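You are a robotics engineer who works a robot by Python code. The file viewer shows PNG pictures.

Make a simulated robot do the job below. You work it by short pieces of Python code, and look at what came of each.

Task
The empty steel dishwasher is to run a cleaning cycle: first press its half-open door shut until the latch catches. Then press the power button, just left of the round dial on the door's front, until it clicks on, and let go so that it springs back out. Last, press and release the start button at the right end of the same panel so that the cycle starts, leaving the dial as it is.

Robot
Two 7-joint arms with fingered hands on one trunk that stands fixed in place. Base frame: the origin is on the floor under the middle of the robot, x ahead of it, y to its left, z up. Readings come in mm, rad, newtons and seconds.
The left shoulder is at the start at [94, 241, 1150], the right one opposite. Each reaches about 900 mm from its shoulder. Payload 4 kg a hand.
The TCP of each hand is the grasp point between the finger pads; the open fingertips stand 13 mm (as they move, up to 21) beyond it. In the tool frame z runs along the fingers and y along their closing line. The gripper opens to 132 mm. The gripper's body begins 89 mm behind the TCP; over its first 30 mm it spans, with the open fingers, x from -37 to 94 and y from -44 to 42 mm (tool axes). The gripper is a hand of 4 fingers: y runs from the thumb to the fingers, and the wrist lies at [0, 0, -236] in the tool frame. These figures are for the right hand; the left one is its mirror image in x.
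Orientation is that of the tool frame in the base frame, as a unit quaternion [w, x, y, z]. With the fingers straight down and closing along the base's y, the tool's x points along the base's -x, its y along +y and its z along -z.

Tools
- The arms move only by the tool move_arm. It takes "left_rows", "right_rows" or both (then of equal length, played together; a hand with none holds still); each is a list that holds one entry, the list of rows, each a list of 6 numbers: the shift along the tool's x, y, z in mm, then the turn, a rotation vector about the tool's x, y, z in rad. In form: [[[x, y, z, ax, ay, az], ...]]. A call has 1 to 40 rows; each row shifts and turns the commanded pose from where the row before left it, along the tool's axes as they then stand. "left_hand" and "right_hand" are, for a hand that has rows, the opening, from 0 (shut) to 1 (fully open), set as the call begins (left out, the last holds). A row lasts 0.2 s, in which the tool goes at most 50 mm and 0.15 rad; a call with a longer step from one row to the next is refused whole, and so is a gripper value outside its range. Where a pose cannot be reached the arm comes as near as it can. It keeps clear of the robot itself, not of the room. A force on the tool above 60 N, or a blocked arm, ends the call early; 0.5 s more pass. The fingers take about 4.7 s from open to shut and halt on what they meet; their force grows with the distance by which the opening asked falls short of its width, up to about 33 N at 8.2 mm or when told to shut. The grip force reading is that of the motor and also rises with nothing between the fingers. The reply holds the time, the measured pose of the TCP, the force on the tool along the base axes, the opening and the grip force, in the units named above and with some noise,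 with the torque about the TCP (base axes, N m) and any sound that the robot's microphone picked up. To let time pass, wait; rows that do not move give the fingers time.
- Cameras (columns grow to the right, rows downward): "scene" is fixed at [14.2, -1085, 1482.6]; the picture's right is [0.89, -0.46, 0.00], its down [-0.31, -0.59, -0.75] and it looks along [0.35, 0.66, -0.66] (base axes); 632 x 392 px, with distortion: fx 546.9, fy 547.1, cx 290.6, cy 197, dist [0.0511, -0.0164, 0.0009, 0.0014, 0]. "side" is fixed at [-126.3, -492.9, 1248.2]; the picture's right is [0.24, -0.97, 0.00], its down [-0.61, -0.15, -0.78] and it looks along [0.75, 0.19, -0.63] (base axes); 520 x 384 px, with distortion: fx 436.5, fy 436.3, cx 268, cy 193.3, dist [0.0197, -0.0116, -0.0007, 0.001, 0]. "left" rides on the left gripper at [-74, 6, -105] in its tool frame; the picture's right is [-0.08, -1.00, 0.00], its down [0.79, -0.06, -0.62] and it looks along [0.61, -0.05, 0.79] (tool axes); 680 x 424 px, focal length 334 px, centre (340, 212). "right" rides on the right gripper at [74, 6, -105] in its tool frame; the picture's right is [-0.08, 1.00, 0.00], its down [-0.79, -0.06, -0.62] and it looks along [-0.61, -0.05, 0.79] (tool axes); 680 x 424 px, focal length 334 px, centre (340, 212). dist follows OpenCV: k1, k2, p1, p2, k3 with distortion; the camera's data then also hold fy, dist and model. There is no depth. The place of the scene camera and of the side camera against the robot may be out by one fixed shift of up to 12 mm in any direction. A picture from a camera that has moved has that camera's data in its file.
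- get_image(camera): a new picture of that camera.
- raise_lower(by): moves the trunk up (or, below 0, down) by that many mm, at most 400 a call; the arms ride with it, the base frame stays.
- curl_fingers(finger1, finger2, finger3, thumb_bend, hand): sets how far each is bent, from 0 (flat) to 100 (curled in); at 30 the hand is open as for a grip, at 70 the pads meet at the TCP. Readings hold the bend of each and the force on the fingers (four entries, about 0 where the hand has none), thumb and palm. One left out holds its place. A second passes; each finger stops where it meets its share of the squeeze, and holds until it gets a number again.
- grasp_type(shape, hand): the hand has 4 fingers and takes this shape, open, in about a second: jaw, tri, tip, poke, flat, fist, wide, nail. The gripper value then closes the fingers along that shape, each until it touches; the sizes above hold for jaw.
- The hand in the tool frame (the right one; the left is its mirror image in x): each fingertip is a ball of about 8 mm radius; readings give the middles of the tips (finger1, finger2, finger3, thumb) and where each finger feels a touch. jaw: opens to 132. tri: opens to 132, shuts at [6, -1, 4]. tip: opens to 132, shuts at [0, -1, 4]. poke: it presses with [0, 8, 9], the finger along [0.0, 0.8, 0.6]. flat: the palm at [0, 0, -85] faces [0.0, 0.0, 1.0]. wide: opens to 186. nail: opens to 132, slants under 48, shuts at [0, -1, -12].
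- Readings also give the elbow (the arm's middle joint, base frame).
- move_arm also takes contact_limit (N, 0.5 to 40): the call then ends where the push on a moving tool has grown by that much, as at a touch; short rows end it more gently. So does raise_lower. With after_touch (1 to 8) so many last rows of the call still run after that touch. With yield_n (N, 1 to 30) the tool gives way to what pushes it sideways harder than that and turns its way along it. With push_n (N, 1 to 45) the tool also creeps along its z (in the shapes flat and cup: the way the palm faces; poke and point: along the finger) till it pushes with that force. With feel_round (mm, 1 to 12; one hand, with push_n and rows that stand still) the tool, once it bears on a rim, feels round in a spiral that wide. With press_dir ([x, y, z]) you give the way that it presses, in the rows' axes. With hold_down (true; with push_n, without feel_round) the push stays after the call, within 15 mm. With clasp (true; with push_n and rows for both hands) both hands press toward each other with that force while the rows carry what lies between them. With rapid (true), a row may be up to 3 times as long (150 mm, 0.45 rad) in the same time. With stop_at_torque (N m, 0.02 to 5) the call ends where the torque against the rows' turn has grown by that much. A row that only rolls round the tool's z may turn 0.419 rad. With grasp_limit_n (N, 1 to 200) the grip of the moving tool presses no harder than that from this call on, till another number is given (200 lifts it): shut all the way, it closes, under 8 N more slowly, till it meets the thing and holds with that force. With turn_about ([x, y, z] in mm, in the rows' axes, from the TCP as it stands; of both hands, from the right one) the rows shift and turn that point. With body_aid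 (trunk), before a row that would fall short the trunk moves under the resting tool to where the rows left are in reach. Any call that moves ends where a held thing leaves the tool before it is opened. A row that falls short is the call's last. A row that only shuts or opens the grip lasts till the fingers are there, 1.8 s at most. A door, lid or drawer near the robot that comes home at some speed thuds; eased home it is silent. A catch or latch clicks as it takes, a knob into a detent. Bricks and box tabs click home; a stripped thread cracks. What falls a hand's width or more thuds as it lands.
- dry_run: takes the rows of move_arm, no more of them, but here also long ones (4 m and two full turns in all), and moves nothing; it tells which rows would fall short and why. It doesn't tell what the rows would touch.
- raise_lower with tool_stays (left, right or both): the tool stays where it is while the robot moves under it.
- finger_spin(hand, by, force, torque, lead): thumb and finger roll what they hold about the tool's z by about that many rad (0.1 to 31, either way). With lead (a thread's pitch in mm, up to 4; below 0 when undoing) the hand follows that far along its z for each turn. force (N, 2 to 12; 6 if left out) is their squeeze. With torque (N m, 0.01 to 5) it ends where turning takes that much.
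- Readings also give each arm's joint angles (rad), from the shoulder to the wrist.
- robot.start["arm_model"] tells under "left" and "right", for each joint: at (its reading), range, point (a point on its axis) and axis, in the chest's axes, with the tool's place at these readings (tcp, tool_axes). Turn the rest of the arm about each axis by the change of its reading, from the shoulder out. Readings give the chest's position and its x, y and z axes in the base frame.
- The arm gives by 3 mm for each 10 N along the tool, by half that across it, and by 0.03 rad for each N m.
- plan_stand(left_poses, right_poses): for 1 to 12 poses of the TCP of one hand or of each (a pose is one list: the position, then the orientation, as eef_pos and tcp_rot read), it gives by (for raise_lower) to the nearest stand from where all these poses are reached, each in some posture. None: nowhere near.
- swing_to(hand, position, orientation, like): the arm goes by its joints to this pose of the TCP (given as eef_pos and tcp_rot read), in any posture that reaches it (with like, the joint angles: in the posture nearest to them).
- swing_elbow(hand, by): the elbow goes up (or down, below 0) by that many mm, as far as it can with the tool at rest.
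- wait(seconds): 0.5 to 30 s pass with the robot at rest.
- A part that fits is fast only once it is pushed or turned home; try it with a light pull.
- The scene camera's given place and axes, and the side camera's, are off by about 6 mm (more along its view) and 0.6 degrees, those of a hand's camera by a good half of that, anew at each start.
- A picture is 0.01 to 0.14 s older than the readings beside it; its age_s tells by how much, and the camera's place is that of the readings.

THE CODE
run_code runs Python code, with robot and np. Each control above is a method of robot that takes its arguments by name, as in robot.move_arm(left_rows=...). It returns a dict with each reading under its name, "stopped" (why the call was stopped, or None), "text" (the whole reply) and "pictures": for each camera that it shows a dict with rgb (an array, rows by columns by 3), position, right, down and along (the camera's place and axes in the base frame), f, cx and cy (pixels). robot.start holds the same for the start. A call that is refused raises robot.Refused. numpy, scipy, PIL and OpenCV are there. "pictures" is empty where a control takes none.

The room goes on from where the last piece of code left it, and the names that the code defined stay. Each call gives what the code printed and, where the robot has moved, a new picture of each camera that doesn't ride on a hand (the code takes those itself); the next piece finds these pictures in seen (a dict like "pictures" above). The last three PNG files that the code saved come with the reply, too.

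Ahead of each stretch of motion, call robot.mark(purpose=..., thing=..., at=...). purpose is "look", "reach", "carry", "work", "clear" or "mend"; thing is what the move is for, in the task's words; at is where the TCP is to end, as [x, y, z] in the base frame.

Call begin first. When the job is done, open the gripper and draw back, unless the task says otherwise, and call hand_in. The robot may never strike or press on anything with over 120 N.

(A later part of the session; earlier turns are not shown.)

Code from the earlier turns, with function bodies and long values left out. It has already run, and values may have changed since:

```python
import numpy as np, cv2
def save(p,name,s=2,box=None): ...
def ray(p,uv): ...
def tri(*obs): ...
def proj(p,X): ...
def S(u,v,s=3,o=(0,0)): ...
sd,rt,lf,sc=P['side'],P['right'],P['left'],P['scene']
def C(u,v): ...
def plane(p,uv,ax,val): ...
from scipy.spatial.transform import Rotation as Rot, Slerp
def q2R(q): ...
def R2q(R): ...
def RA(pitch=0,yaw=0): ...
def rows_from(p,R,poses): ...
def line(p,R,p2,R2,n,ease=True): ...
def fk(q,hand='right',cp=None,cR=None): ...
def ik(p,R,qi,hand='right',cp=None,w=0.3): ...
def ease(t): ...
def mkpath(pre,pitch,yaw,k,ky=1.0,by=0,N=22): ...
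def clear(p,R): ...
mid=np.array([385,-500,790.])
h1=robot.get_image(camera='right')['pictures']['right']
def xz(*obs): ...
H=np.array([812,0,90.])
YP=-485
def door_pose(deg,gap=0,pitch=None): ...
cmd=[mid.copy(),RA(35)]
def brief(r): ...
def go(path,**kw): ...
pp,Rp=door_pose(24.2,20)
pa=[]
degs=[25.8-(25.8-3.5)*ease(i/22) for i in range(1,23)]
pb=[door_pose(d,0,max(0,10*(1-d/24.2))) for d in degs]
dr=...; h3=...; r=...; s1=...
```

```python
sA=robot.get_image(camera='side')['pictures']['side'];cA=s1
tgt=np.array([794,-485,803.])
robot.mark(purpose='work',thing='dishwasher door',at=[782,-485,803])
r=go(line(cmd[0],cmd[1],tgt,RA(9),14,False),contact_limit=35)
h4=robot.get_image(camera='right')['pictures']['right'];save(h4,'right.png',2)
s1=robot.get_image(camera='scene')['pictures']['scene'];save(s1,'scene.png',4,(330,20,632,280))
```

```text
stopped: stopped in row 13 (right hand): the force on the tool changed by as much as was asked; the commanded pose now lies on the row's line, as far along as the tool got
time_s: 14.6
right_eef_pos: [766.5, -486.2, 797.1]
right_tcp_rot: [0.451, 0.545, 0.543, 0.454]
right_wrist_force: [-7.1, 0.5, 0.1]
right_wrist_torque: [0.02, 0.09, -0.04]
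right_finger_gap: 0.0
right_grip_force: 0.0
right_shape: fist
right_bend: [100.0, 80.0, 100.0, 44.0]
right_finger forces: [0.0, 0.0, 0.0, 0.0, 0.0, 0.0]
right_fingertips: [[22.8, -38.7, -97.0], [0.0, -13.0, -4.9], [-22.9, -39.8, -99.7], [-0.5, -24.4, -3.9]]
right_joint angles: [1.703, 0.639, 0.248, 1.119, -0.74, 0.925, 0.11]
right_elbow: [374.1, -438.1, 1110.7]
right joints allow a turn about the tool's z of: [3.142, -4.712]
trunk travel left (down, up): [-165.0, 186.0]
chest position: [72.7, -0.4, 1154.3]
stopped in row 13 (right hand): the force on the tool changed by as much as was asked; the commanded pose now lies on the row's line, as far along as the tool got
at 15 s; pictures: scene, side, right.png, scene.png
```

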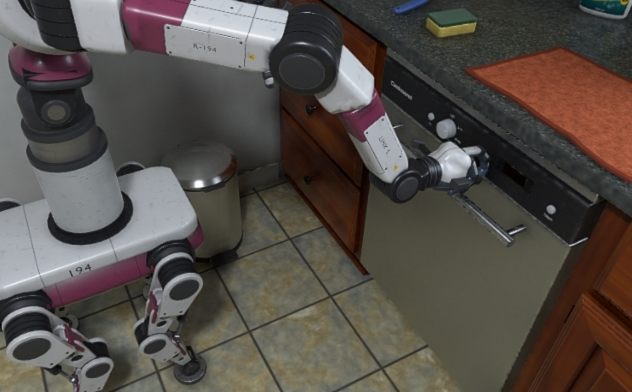

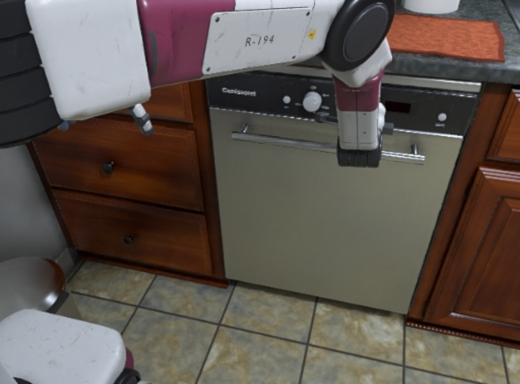

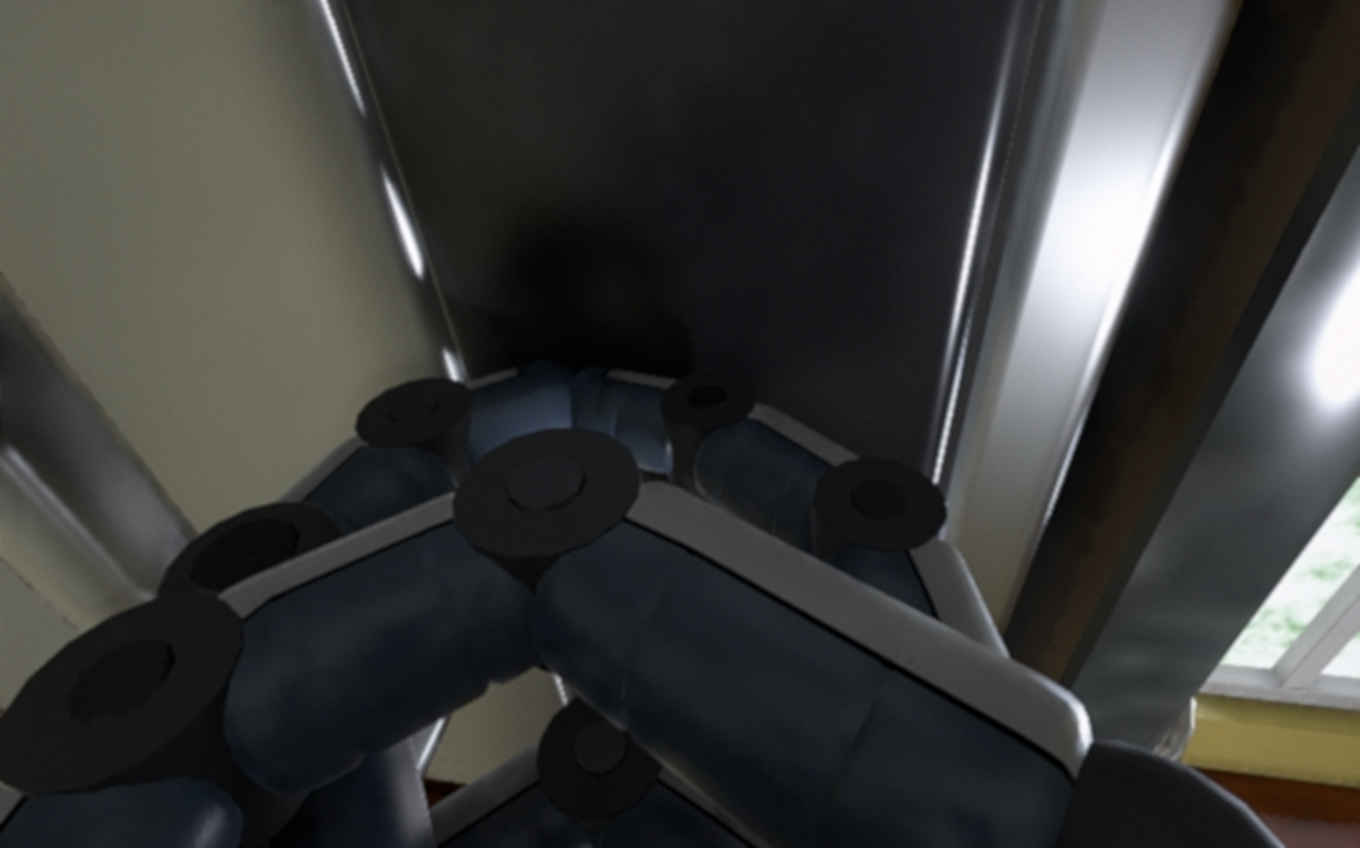

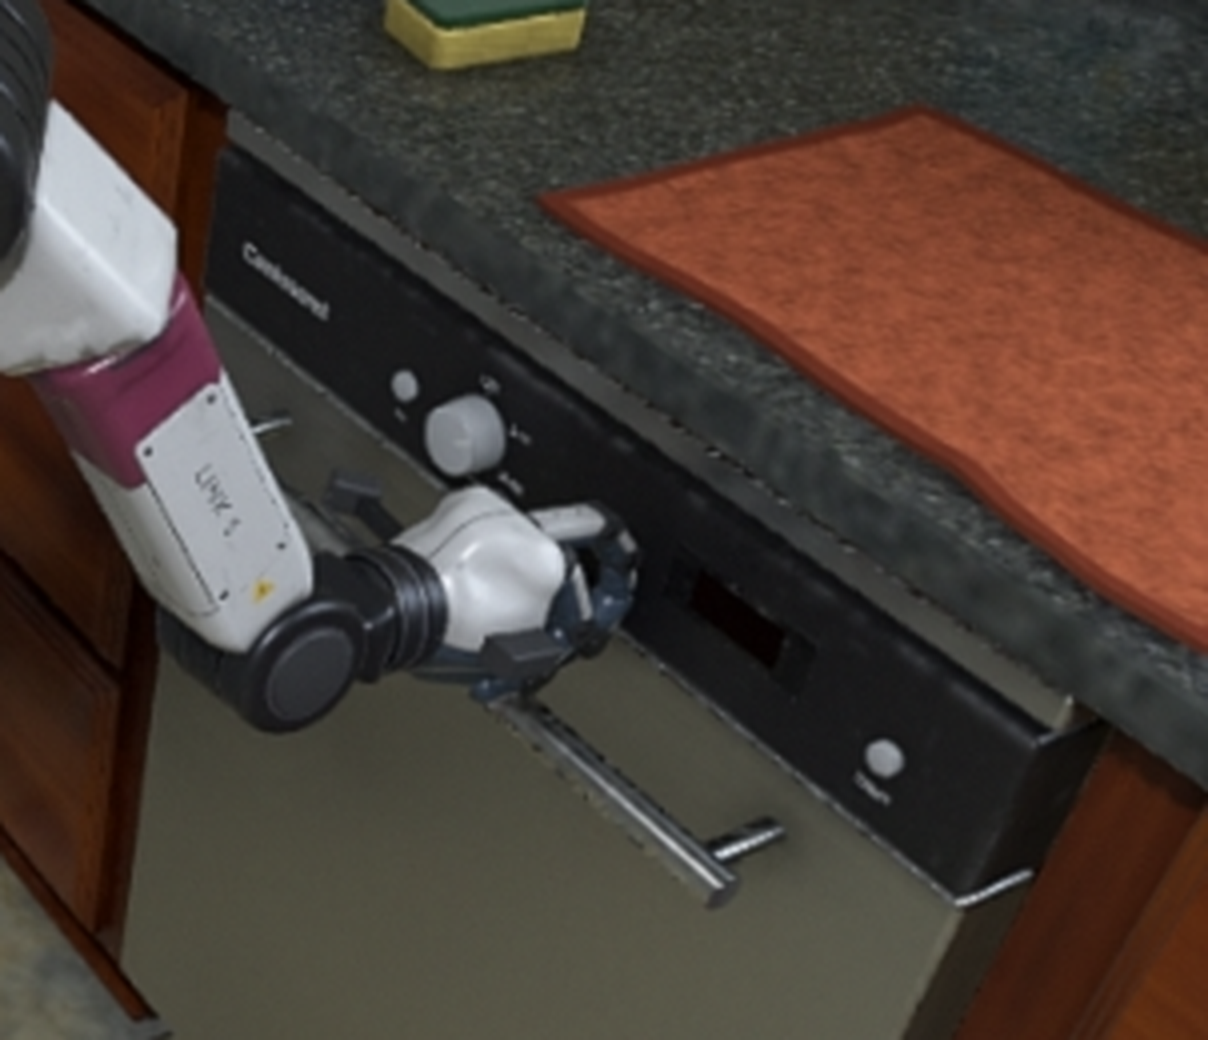

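```python
print(r['text'][-400:]);print([k for k in r.keys()])
def avg(cam,n=6):
    ps=[robot.get_image(camera=cam)['pictures'][cam] for _ in range(n)];p=dict(ps[-1]);p['rgb']=np.mean([np.asarray(x['rgb'],float) for x in ps],0);return p
def saveg(p,name,s,box=None,g=0.7):
    q=dict(p);q['rgb']=255*(np.asarray(p['rgb'],float)/255)**g;save(q,name,s,box)
sB=avg('side');cB=avg('scene')
saveg(sB,'side.png',5,(195,50,505,330));saveg(cB,'scene.png',4,(340,30,632,392))
```

```text
8.1, 1110.7]
right joints allow a turn about the tool's z of: [3.142, -4.712]
trunk travel left (down, up): [-165.0, 186.0]
chest position: [72.7, -0.4, 1154.3]
chest axes: [[0.9855, 0.0, -0.1699], [0.0, 1.0, 0.0], [0.1699, 0.0, 0.9855]]
stopped in row 13 (right hand): the force on the tool changed by as much as was asked; the commanded pose now lies on the row's line, as far along as the tool got
['stopped', 'text', 'time_s', 'left_eef_pos', 'left_tcp_rot', 'left_wrist_force', 'left_wrist_torque', 'left_finger_gap', 'left_grip_force', 'left_shape', 'left_bend', 'left_finger forces', 'left_fingertips', 'left_joint angles', 'left_elbow', 'right_eef_pos', 'right_tcp_rot', 'right_wrist_force', 'right_wrist_torque', 'right_finger_gap', 'right_grip_force', 'right_shape', 'right_bend', 'right_finger forces', 'right_fingertips', 'right_joint angles', 'right_elbow', "right joints allow a turn about the tool's z of", 'trunk travel left (down, up)', 'chest position', 'chest axes', 'stopped in row 13 (right hand)', 'pictures']
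at 15 s; pictures: side.png, scene.png
```

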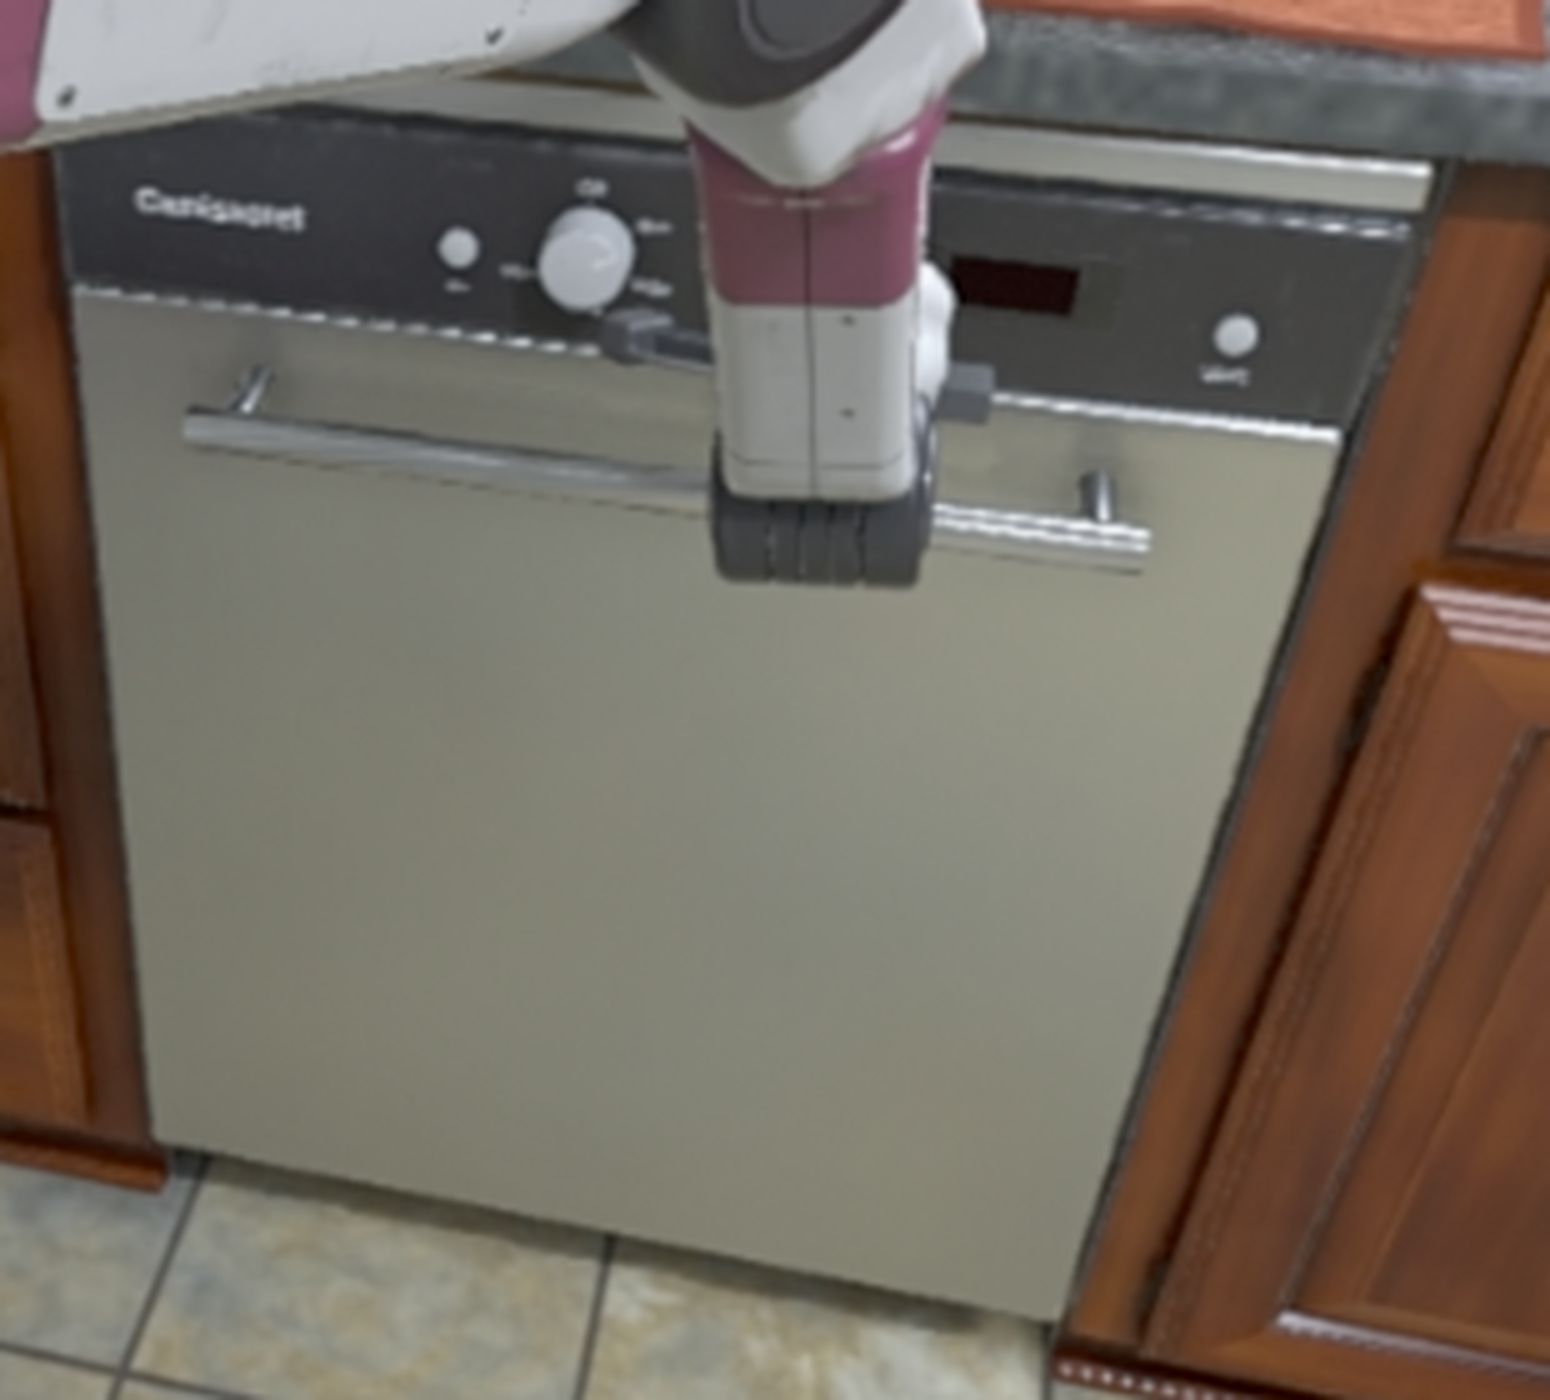

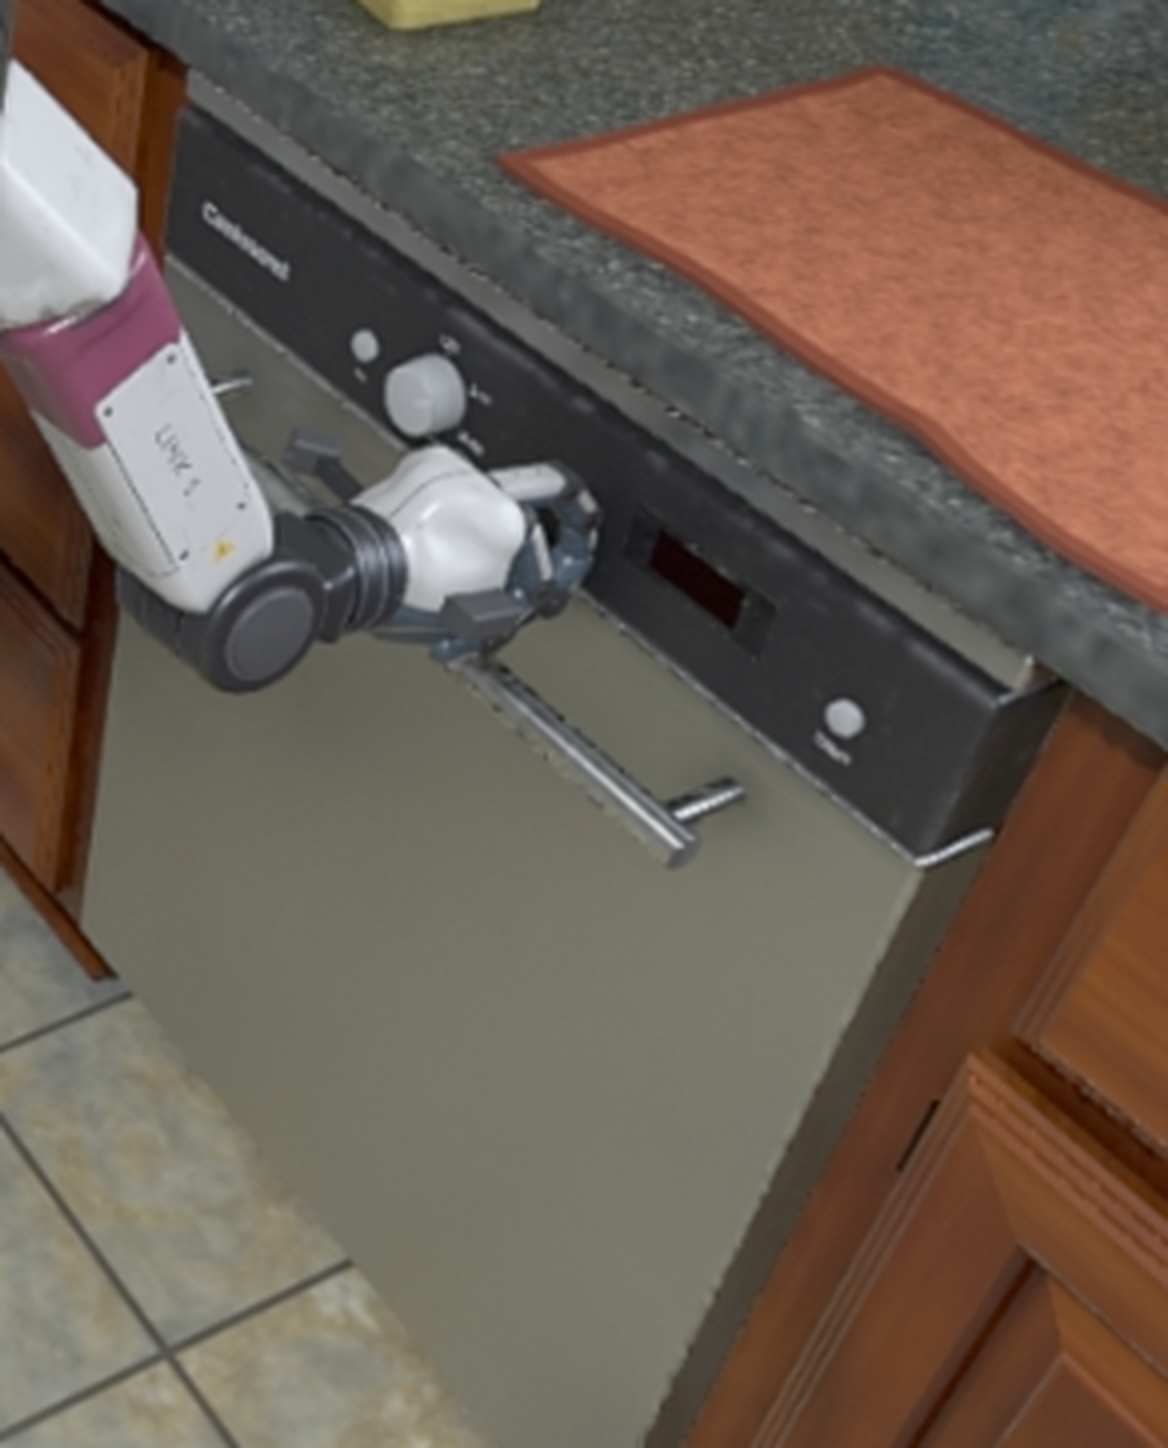

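```python
def S5(u,v): return S(u,v,5,(195,50))
def C4(u,v): return S(u,v,4,(340,30))
print('bottom',xz((sB,S5(450,1200)),(cB,C4(300,1205))),plane(sB,S5(450,1200),0,780),plane(cB,C4(300,1205),0,780))
print('BL',tri((sB,S5(153,1140)),(cB,C4(81,925))))
print('trim L',tri((sB,S5(73,289)),(cB,C4(166,256))))
print('trim R',tri((sB,S5(1340,436)),(cB,C4(918,864))))
print('top R',tri((sB,S5(1411,233)),(cB,C4(998,703))))
print('strip R',tri((sB,S5(1430,170)),(cB,C4(1030,660))),tri((sB,S5(1422,209)),(cB,C4(1018,690))))
print('power',tri((sB,S5(458,247)),(cB,C4(364,346))))
print('start',tri((sB,S5(1236,335)),(cB,C4(844,719))))
```

```text
bottom (array([810.52,  59.65]), array([0., 0.])) [ 780.  -320.4   98.4] [ 780.  -410.8  114.2]
BL (array([ 778.7, -114.2,  114.3]), [9.3, 9.3])
trim L (array([ 786.5, -109.6,  742.9]), [8.9, 8.9])
trim R (array([ 787.2, -703.4,  741.7]), [4.8, 4.8])
top R (array([ 786.6, -704.4,  840.7]), [5.9, 5.9])
strip R (array([ 792.1, -705.6,  865. ]), [4.9, 4.9]) (array([ 791.5, -707. ,  848.8]), [5.4, 5.4])
power (array([ 778.9, -305.3,  791.8]), [7.3, 7.3])
start (array([ 780.9, -648.2,  788.5]), [5.3, 5.3])
at 15 s; pictures: none, as the robot has not moved
```

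```python
robot.mark(purpose='work',thing='dishwasher door',at=[774,-486,797])
Rn=q2R(r['right_tcp_rot'])
r=robot.move_arm(right_rows=[[[0]*6]*5],push_n=45,press_dir=(Rn.T@np.array([1,0,0.])).tolist());print(r['stopped']);brief(r)
h5=robot.get_image(camera='right')['pictures']['right'];save(h5,'right.png',2)
sC=avg('side');cC=avg('scene')
saveg(sC,'side.png',5,(195,50,505,200));saveg(cC,'scene.png',4,(340,30,632,300))
```

```text
None
time_s: 16.2
right_eef_pos: [772.0, -486.2, 793.4]
right_tcp_rot: [0.445, 0.55, 0.547, 0.447]
right_wrist_force: [-38.8, 4.2, 2.0]
right_mean force: [-30.85, 3.2, 2.21]
right_wrist_torque: [0.08, 0.57, 0.01]
right_finger_gap: 0.0
right_grip_force: 0.1
right_shape: fist
right_bend: [100.0, 82.0, 100.0, 55.0]
right_finger forces: [0.0, 0.1, 0.0, 0.0, 0.0, 0.0]
right_fingertips: [[22.8, -38.7, -97.0], [-0.1, -12.8, -8.7], [-22.9, -39.8, -99.7], [-0.3, -23.1, -9.2]]
right_joint angles: [1.689, 0.623, 0.248, 1.077, -0.742, 0.881, 0.138]
right_elbow: [375.7, -437.1, 1107.4]
right joints allow a turn about the tool's z of: [3.142, -4.712]
trunk travel left (down, up): [-165.0, 186.0]
chest position: [69.7, 1.0, 1153.5]
at 16 s; pictures: scene, side, right.png, side.png, scene.png
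```

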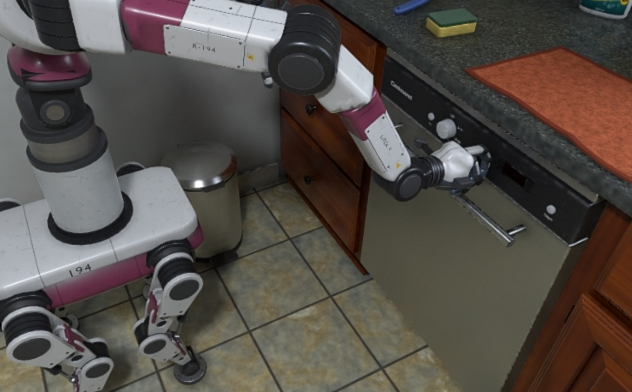

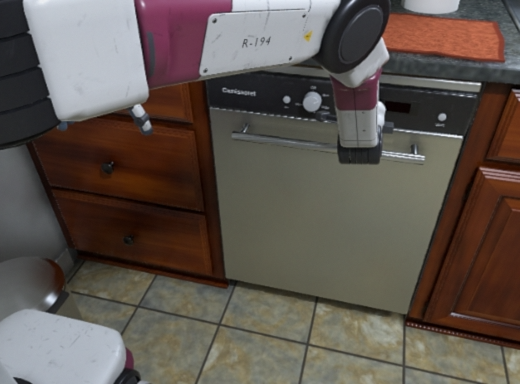

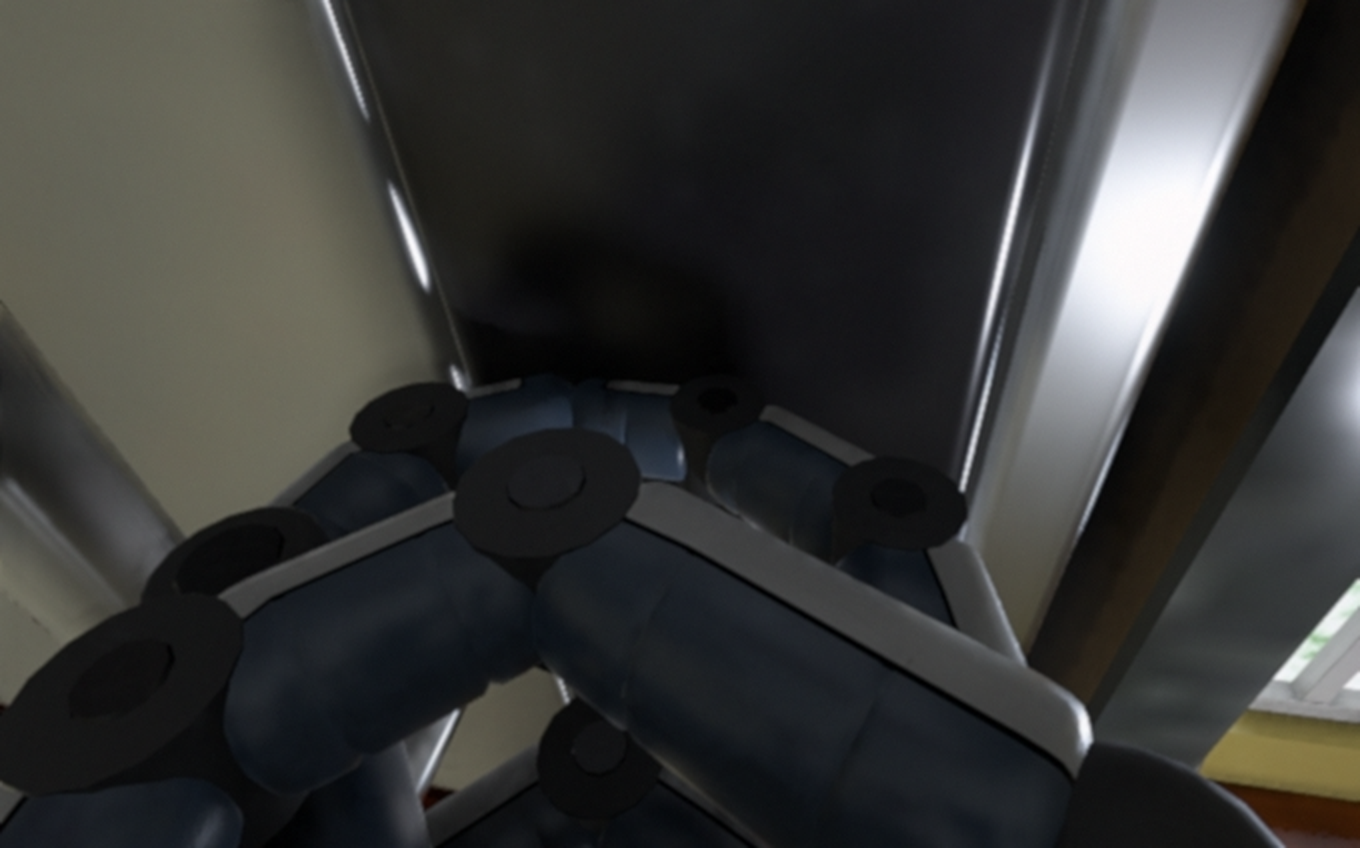

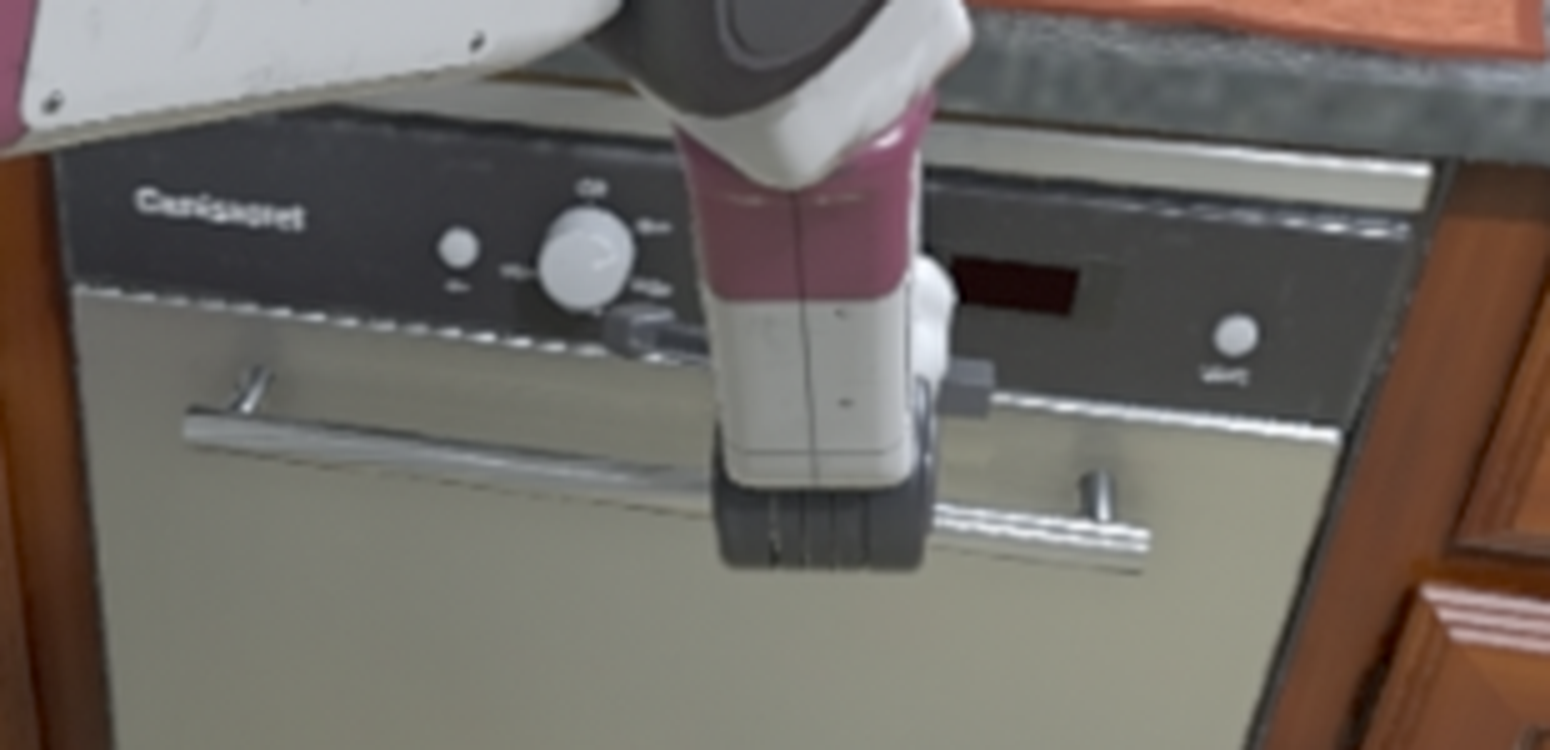

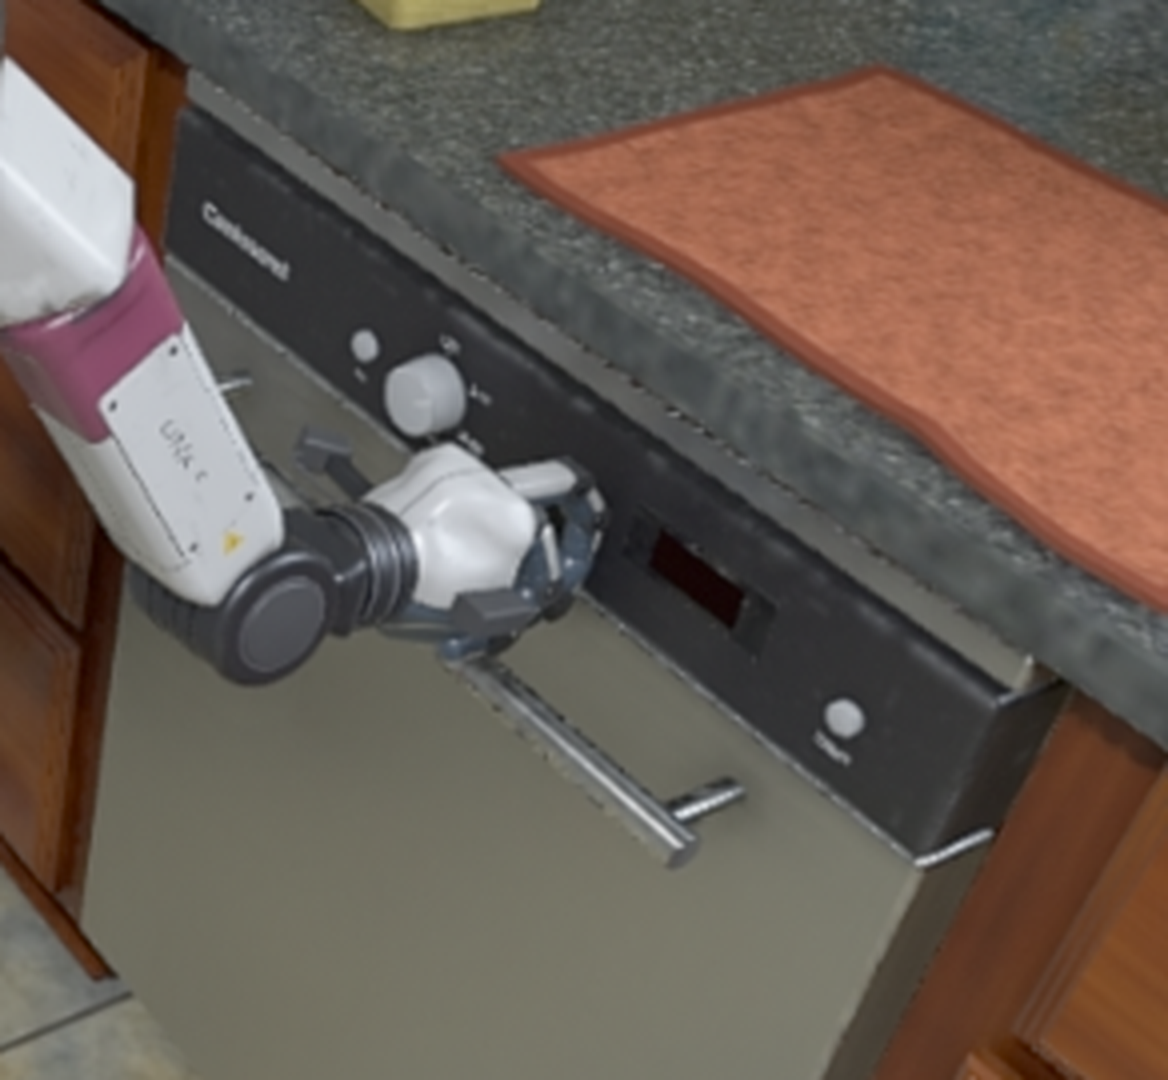

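```python
from scipy.ndimage import map_coordinates, gaussian_filter1d
def gray(p): return np.asarray(p['rgb'],np.float32).mean(2).astype(np.float32)
def shift(a,b,box):
    x0,y0,x1,y1=box;A=gray(a)[y0:y1,x0:x1];B=gray(b)[y0:y1,x0:x1]
    W=np.eye(2,3,dtype=np.float32);cc,W=cv2.findTransformECC(A,B,W,cv2.MOTION_TRANSLATION,(3,100,1e-6),None,1);return W[:,2]
for nm,b in [('7N',cB),('39N',cC)]: print(nm,shift(cA,b,(495,195,575,255)),shift(cA,b,(420,5,500,45)))
def edge(p,a,b,w=2.5,n=60):
    a=np.array(a);b=np.array(b);d=(b-a)/np.linalg.norm(b-a);nn=np.array([-d[1],d[0]]);im=np.asarray(p['rgb'],float);pts=[]
    ss=np.arange(-w-1,w+1.01,0.1)
    for t in np.linspace(0,1,n):
        c=a+(b-a)*t;xy=c+ss[:,None]*nn
        pr=np.array([np.mean([map_coordinates(im[:,:,k],[xy[:,1]+e*d[1],xy[:,0]+e*d[0]],order=1) for e in(-1,0,1)],0) for k in range(3)])
        g=np.linalg.norm(gaussian_filter1d(pr,5,axis=1,order=1),axis=0);i=10+np.argmax(g[10:-10]);pts.append(xy[i])
    V=np.array([ray(p,tuple(x))[1] for x in pts]);keep=np.ones(len(V),bool)
    for _ in range(4):
        nrm=np.linalg.svd(V[keep])[2][-1];res=V@nrm*p['f'];keep=np.abs(res)<max(0.15,2*res[keep].std())
    return nrm,res[keep].std(),keep.sum()
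E={'door R front':((910,885),(645,1425)),'stile L':((1065,715),(700,1425)),'cab door L':((968,1080),(762,1430)),'door L':((183,125),(166,250)),'door L low':((118,650),(83,910)),'door L all':((183,125),(83,910))}
for k,(a,b) in E.items():
    nrm,s,n=edge(cB,C4(*a),C4(*b));print(k,'lean deg',np.degrees(np.arctan(nrm[2]/nrm[0])).round(2),round(s,2),n)
for k,(a,b) in {'open stile L':((1425,755),(1060,1460)),'open left stile':((606,200),(532,660)),'open drawer':((505,100),(455,590)),'tub R':((1380,740),(1020,1470))}.items():
    nrm,s,n=edge(sc,C(*a),C(*b));print(k,'lean deg',np.degrees(np.arctan(nrm[2]/nrm[0])).round(2),round(s,2),n)
saveg(cB,'scene.png',8,(490,180,632,392),0.5)
saveg(h3,'right.png',4,(400,0,680,330),0.7)
```

```text
7N [ 0. -0.] [0. 0.]
39N [ 0.02 -0.02] [0.   0.01]
door R front lean deg -0.63 0.11 57
stile L lean deg -0.19 0.23 55
cab door L lean deg -1.39 0.11 58
door L lean deg 3.16 0.19 50
door L low lean deg -0.04 0.09 56
door L all lean deg -0.08 1.44 60
open stile L lean deg -0.75 0.09 57
open left stile lean deg -0.11 0.12 55
open drawer lean deg -0.04 0.1 50
tub R lean deg -0.62 0.18 43
at 16 s; pictures: scene.png, right.png
```

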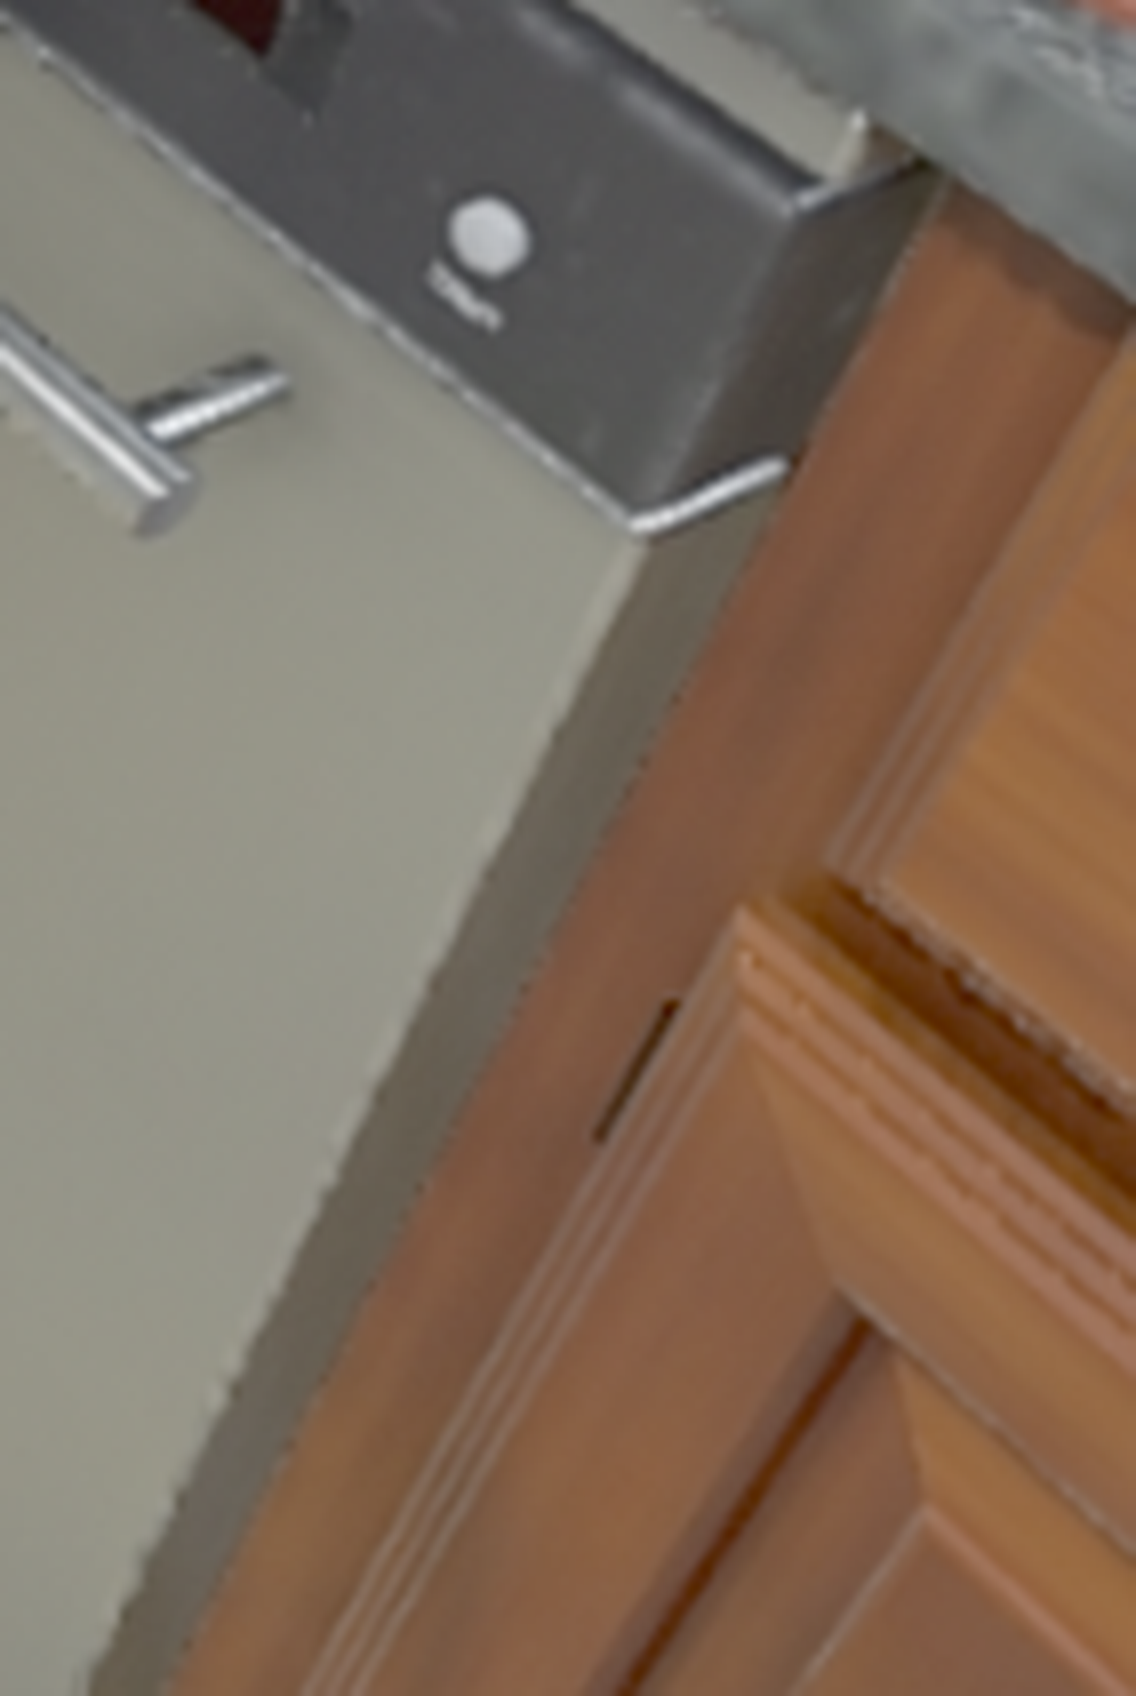

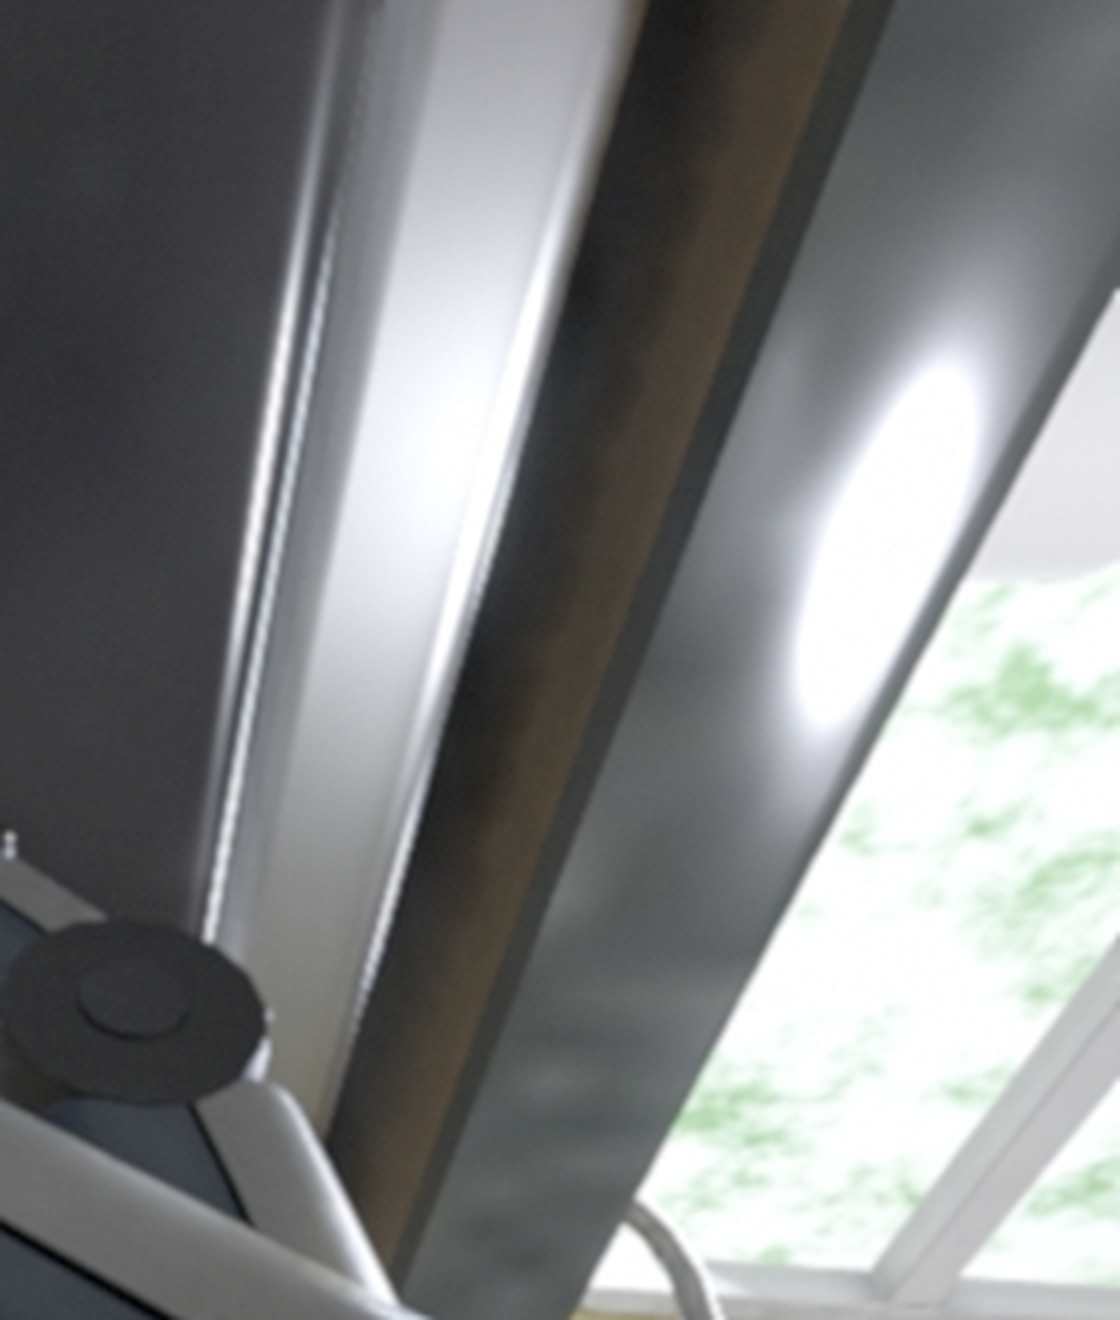

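```python
import re,ast
def cmdpos(r):
    t=robot.dry_run(right_rows=[[[0]*6]])['text'];F=np.array(ast.literal_eval(re.search(r'\[\[.*\]\]',t).group(0)))
    L=np.array(r['right_fingertips']);Rr=Rot.align_vectors(F-F.mean(0),L-L.mean(0))[0].as_matrix()
    return F.mean(0)-Rr@L.mean(0),Rr
pc,Rc=cmdpos(r);print(pc,np.degrees(Rot.from_matrix(Rc@RA(0).T).as_rotvec()))
print('handle',xz((h3,S(100,300,2)),(h4,S(100,510,2)),(sB,S5(1000,545))))
print('top edge',plane(h3,S(940,200,2),0,770),plane(h4,S(990,200,2),0,770),'trim',plane(h3,S(452,200,2),0,770),plane(h4,S(408,200,2),0,770))
cmd[0],cmd[1]=pc,RA(9)
goal=np.array([712,-308,792.])
c1=np.array([690,-480,800.]);c2=np.array([690,-420,798.])
pth=[]
for i in range(1,13):
    t=ease(i/12);pth.append(((1-t)**3*pc+3*t*(1-t)**2*c1+3*t*t*(1-t)*c2+t**3*goal,RA(9+t)))
print([p.round(0).tolist() for p,_ in pth])
dr=robot.dry_run(right_rows=[rows_from(cmd[0],cmd[1],pth+[(goal+[65,0,0],RA(10))])])['text'];print(dr)
if dr.startswith('every'):
    robot.mark(purpose='reach',thing='power button',at=goal.tolist())
    r=go(pth)
    r=robot.grasp_type(shape='poke',hand='right');brief(r)
    g=robot.get_image(camera='right');h6=g['pictures']['right'];save(h6,'right.png',2);print(g['text'][-200:])
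    cD=avg('scene');saveg(cD,'scene.png',4,(340,30,632,300));print(shift(cA,cD,(495,195,575,255)))
```

```text
[ 789.04 -484.94  798.15] [0.48 9.95 0.13]
handle (array([731.4 , 692.71]), array([ 0.56, -0.39, -0.19]))
top edge [ 770.  -461.1  847.2] [ 770.  -448.8  846.9] trim [ 770.  -458.2  746.6] [ 770.  -447.5  751.9]
[[776.0, -484.0, 798.0], [760.0, -481.0, 799.0], [742.0, -476.0, 799.0], [726.0, -467.0, 799.0], [714.0, -454.0, 799.0], [705.0, -437.0, 798.0], [701.0, -416.0, 797.0], [700.0, -392.0, 796.0], [702.0, -367.0, 795.0], [706.0, -343.0, 794.0], [709.0, -323.0, 793.0], [712.0, -308.0, 792.0]]
every row is in reach
right fingertips at the last pose, as now bent (base frame): [[674.0, -285.0, 773.0], [765.0, -308.0, 782.0], [671.0, -331.0, 773.0], [764.0, -308.0, 772.0]]
stopped: None
time_s: 19.1
right_eef_pos: [712.6, -305.3, 794.4]
right_tcp_rot: [0.449, 0.548, 0.543, 0.451]
right_wrist_force: [-0.4, -0.2, 0.3]
right_wrist_torque: [0.0, 0.01, 0.04]
right_finger_gap: 0.0
right_grip_force: 0.1
right_shape: fist
right_bend: [100.0, 100.0, 100.0, 69.0]
right_finger forces: [0.0, 0.0, 0.0, 0.0, 0.0, 0.0]
right_fingertips: [[22.8, -38.7, -97.0], [0.3, -15.2, -84.5], [-22.9, -39.8, -99.7], [0.1, -8.5, -6.6]]
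right_joint angles: [1.784, 0.497, 0.356, 1.616, -0.386, 1.229, -0.349]
right_elbow: [401.0, -393.3, 1133.9]
right joints allow a turn about the tool's z of: [4.712, -2.793]
trunk travel left (down, up): [-165.0, 187.0]
chest position: [74.8, 0.5, 1153.9]
time_s: 20.7
right_eef_pos: [712.6, -305.6, 794.6]
right_tcp_rot: [0.449, 0.547, 0.544, 0.452]
right_wrist_force: [0.4, -0.4, -0.9]
right_wrist_torque: [0.0, 0.03, -0.03]
right_finger_gap: 0.0
right_grip_force: 0.0
right_shape: poke
right_bend: [81.0, 77.0, 80.0, 78.0]
right_finger forces: [0.0, 0.1, 0.1, 0.0, 0.0, 0.0]
right_fingertips: [[23.1, 8.4, -32.2], [-0.1, 13.7, -28.9], [-22.8, 8.6, -29.3], [0.3, -3.3, -2.0]]
right_joint angles: [1.784, 0.497, 0.354, 1.616, -0.386, 1.227, -0.347]
right_elbow: [404.1, -394.9, 1137.2]
trunk travel left (down, up): [-165.0, 187.0]
chest position: [74.8, 0.5, 1153.9]
taken
[ 0.   -0.03]
at 21 s; pictures: scene, side, right.png, scene.png
```

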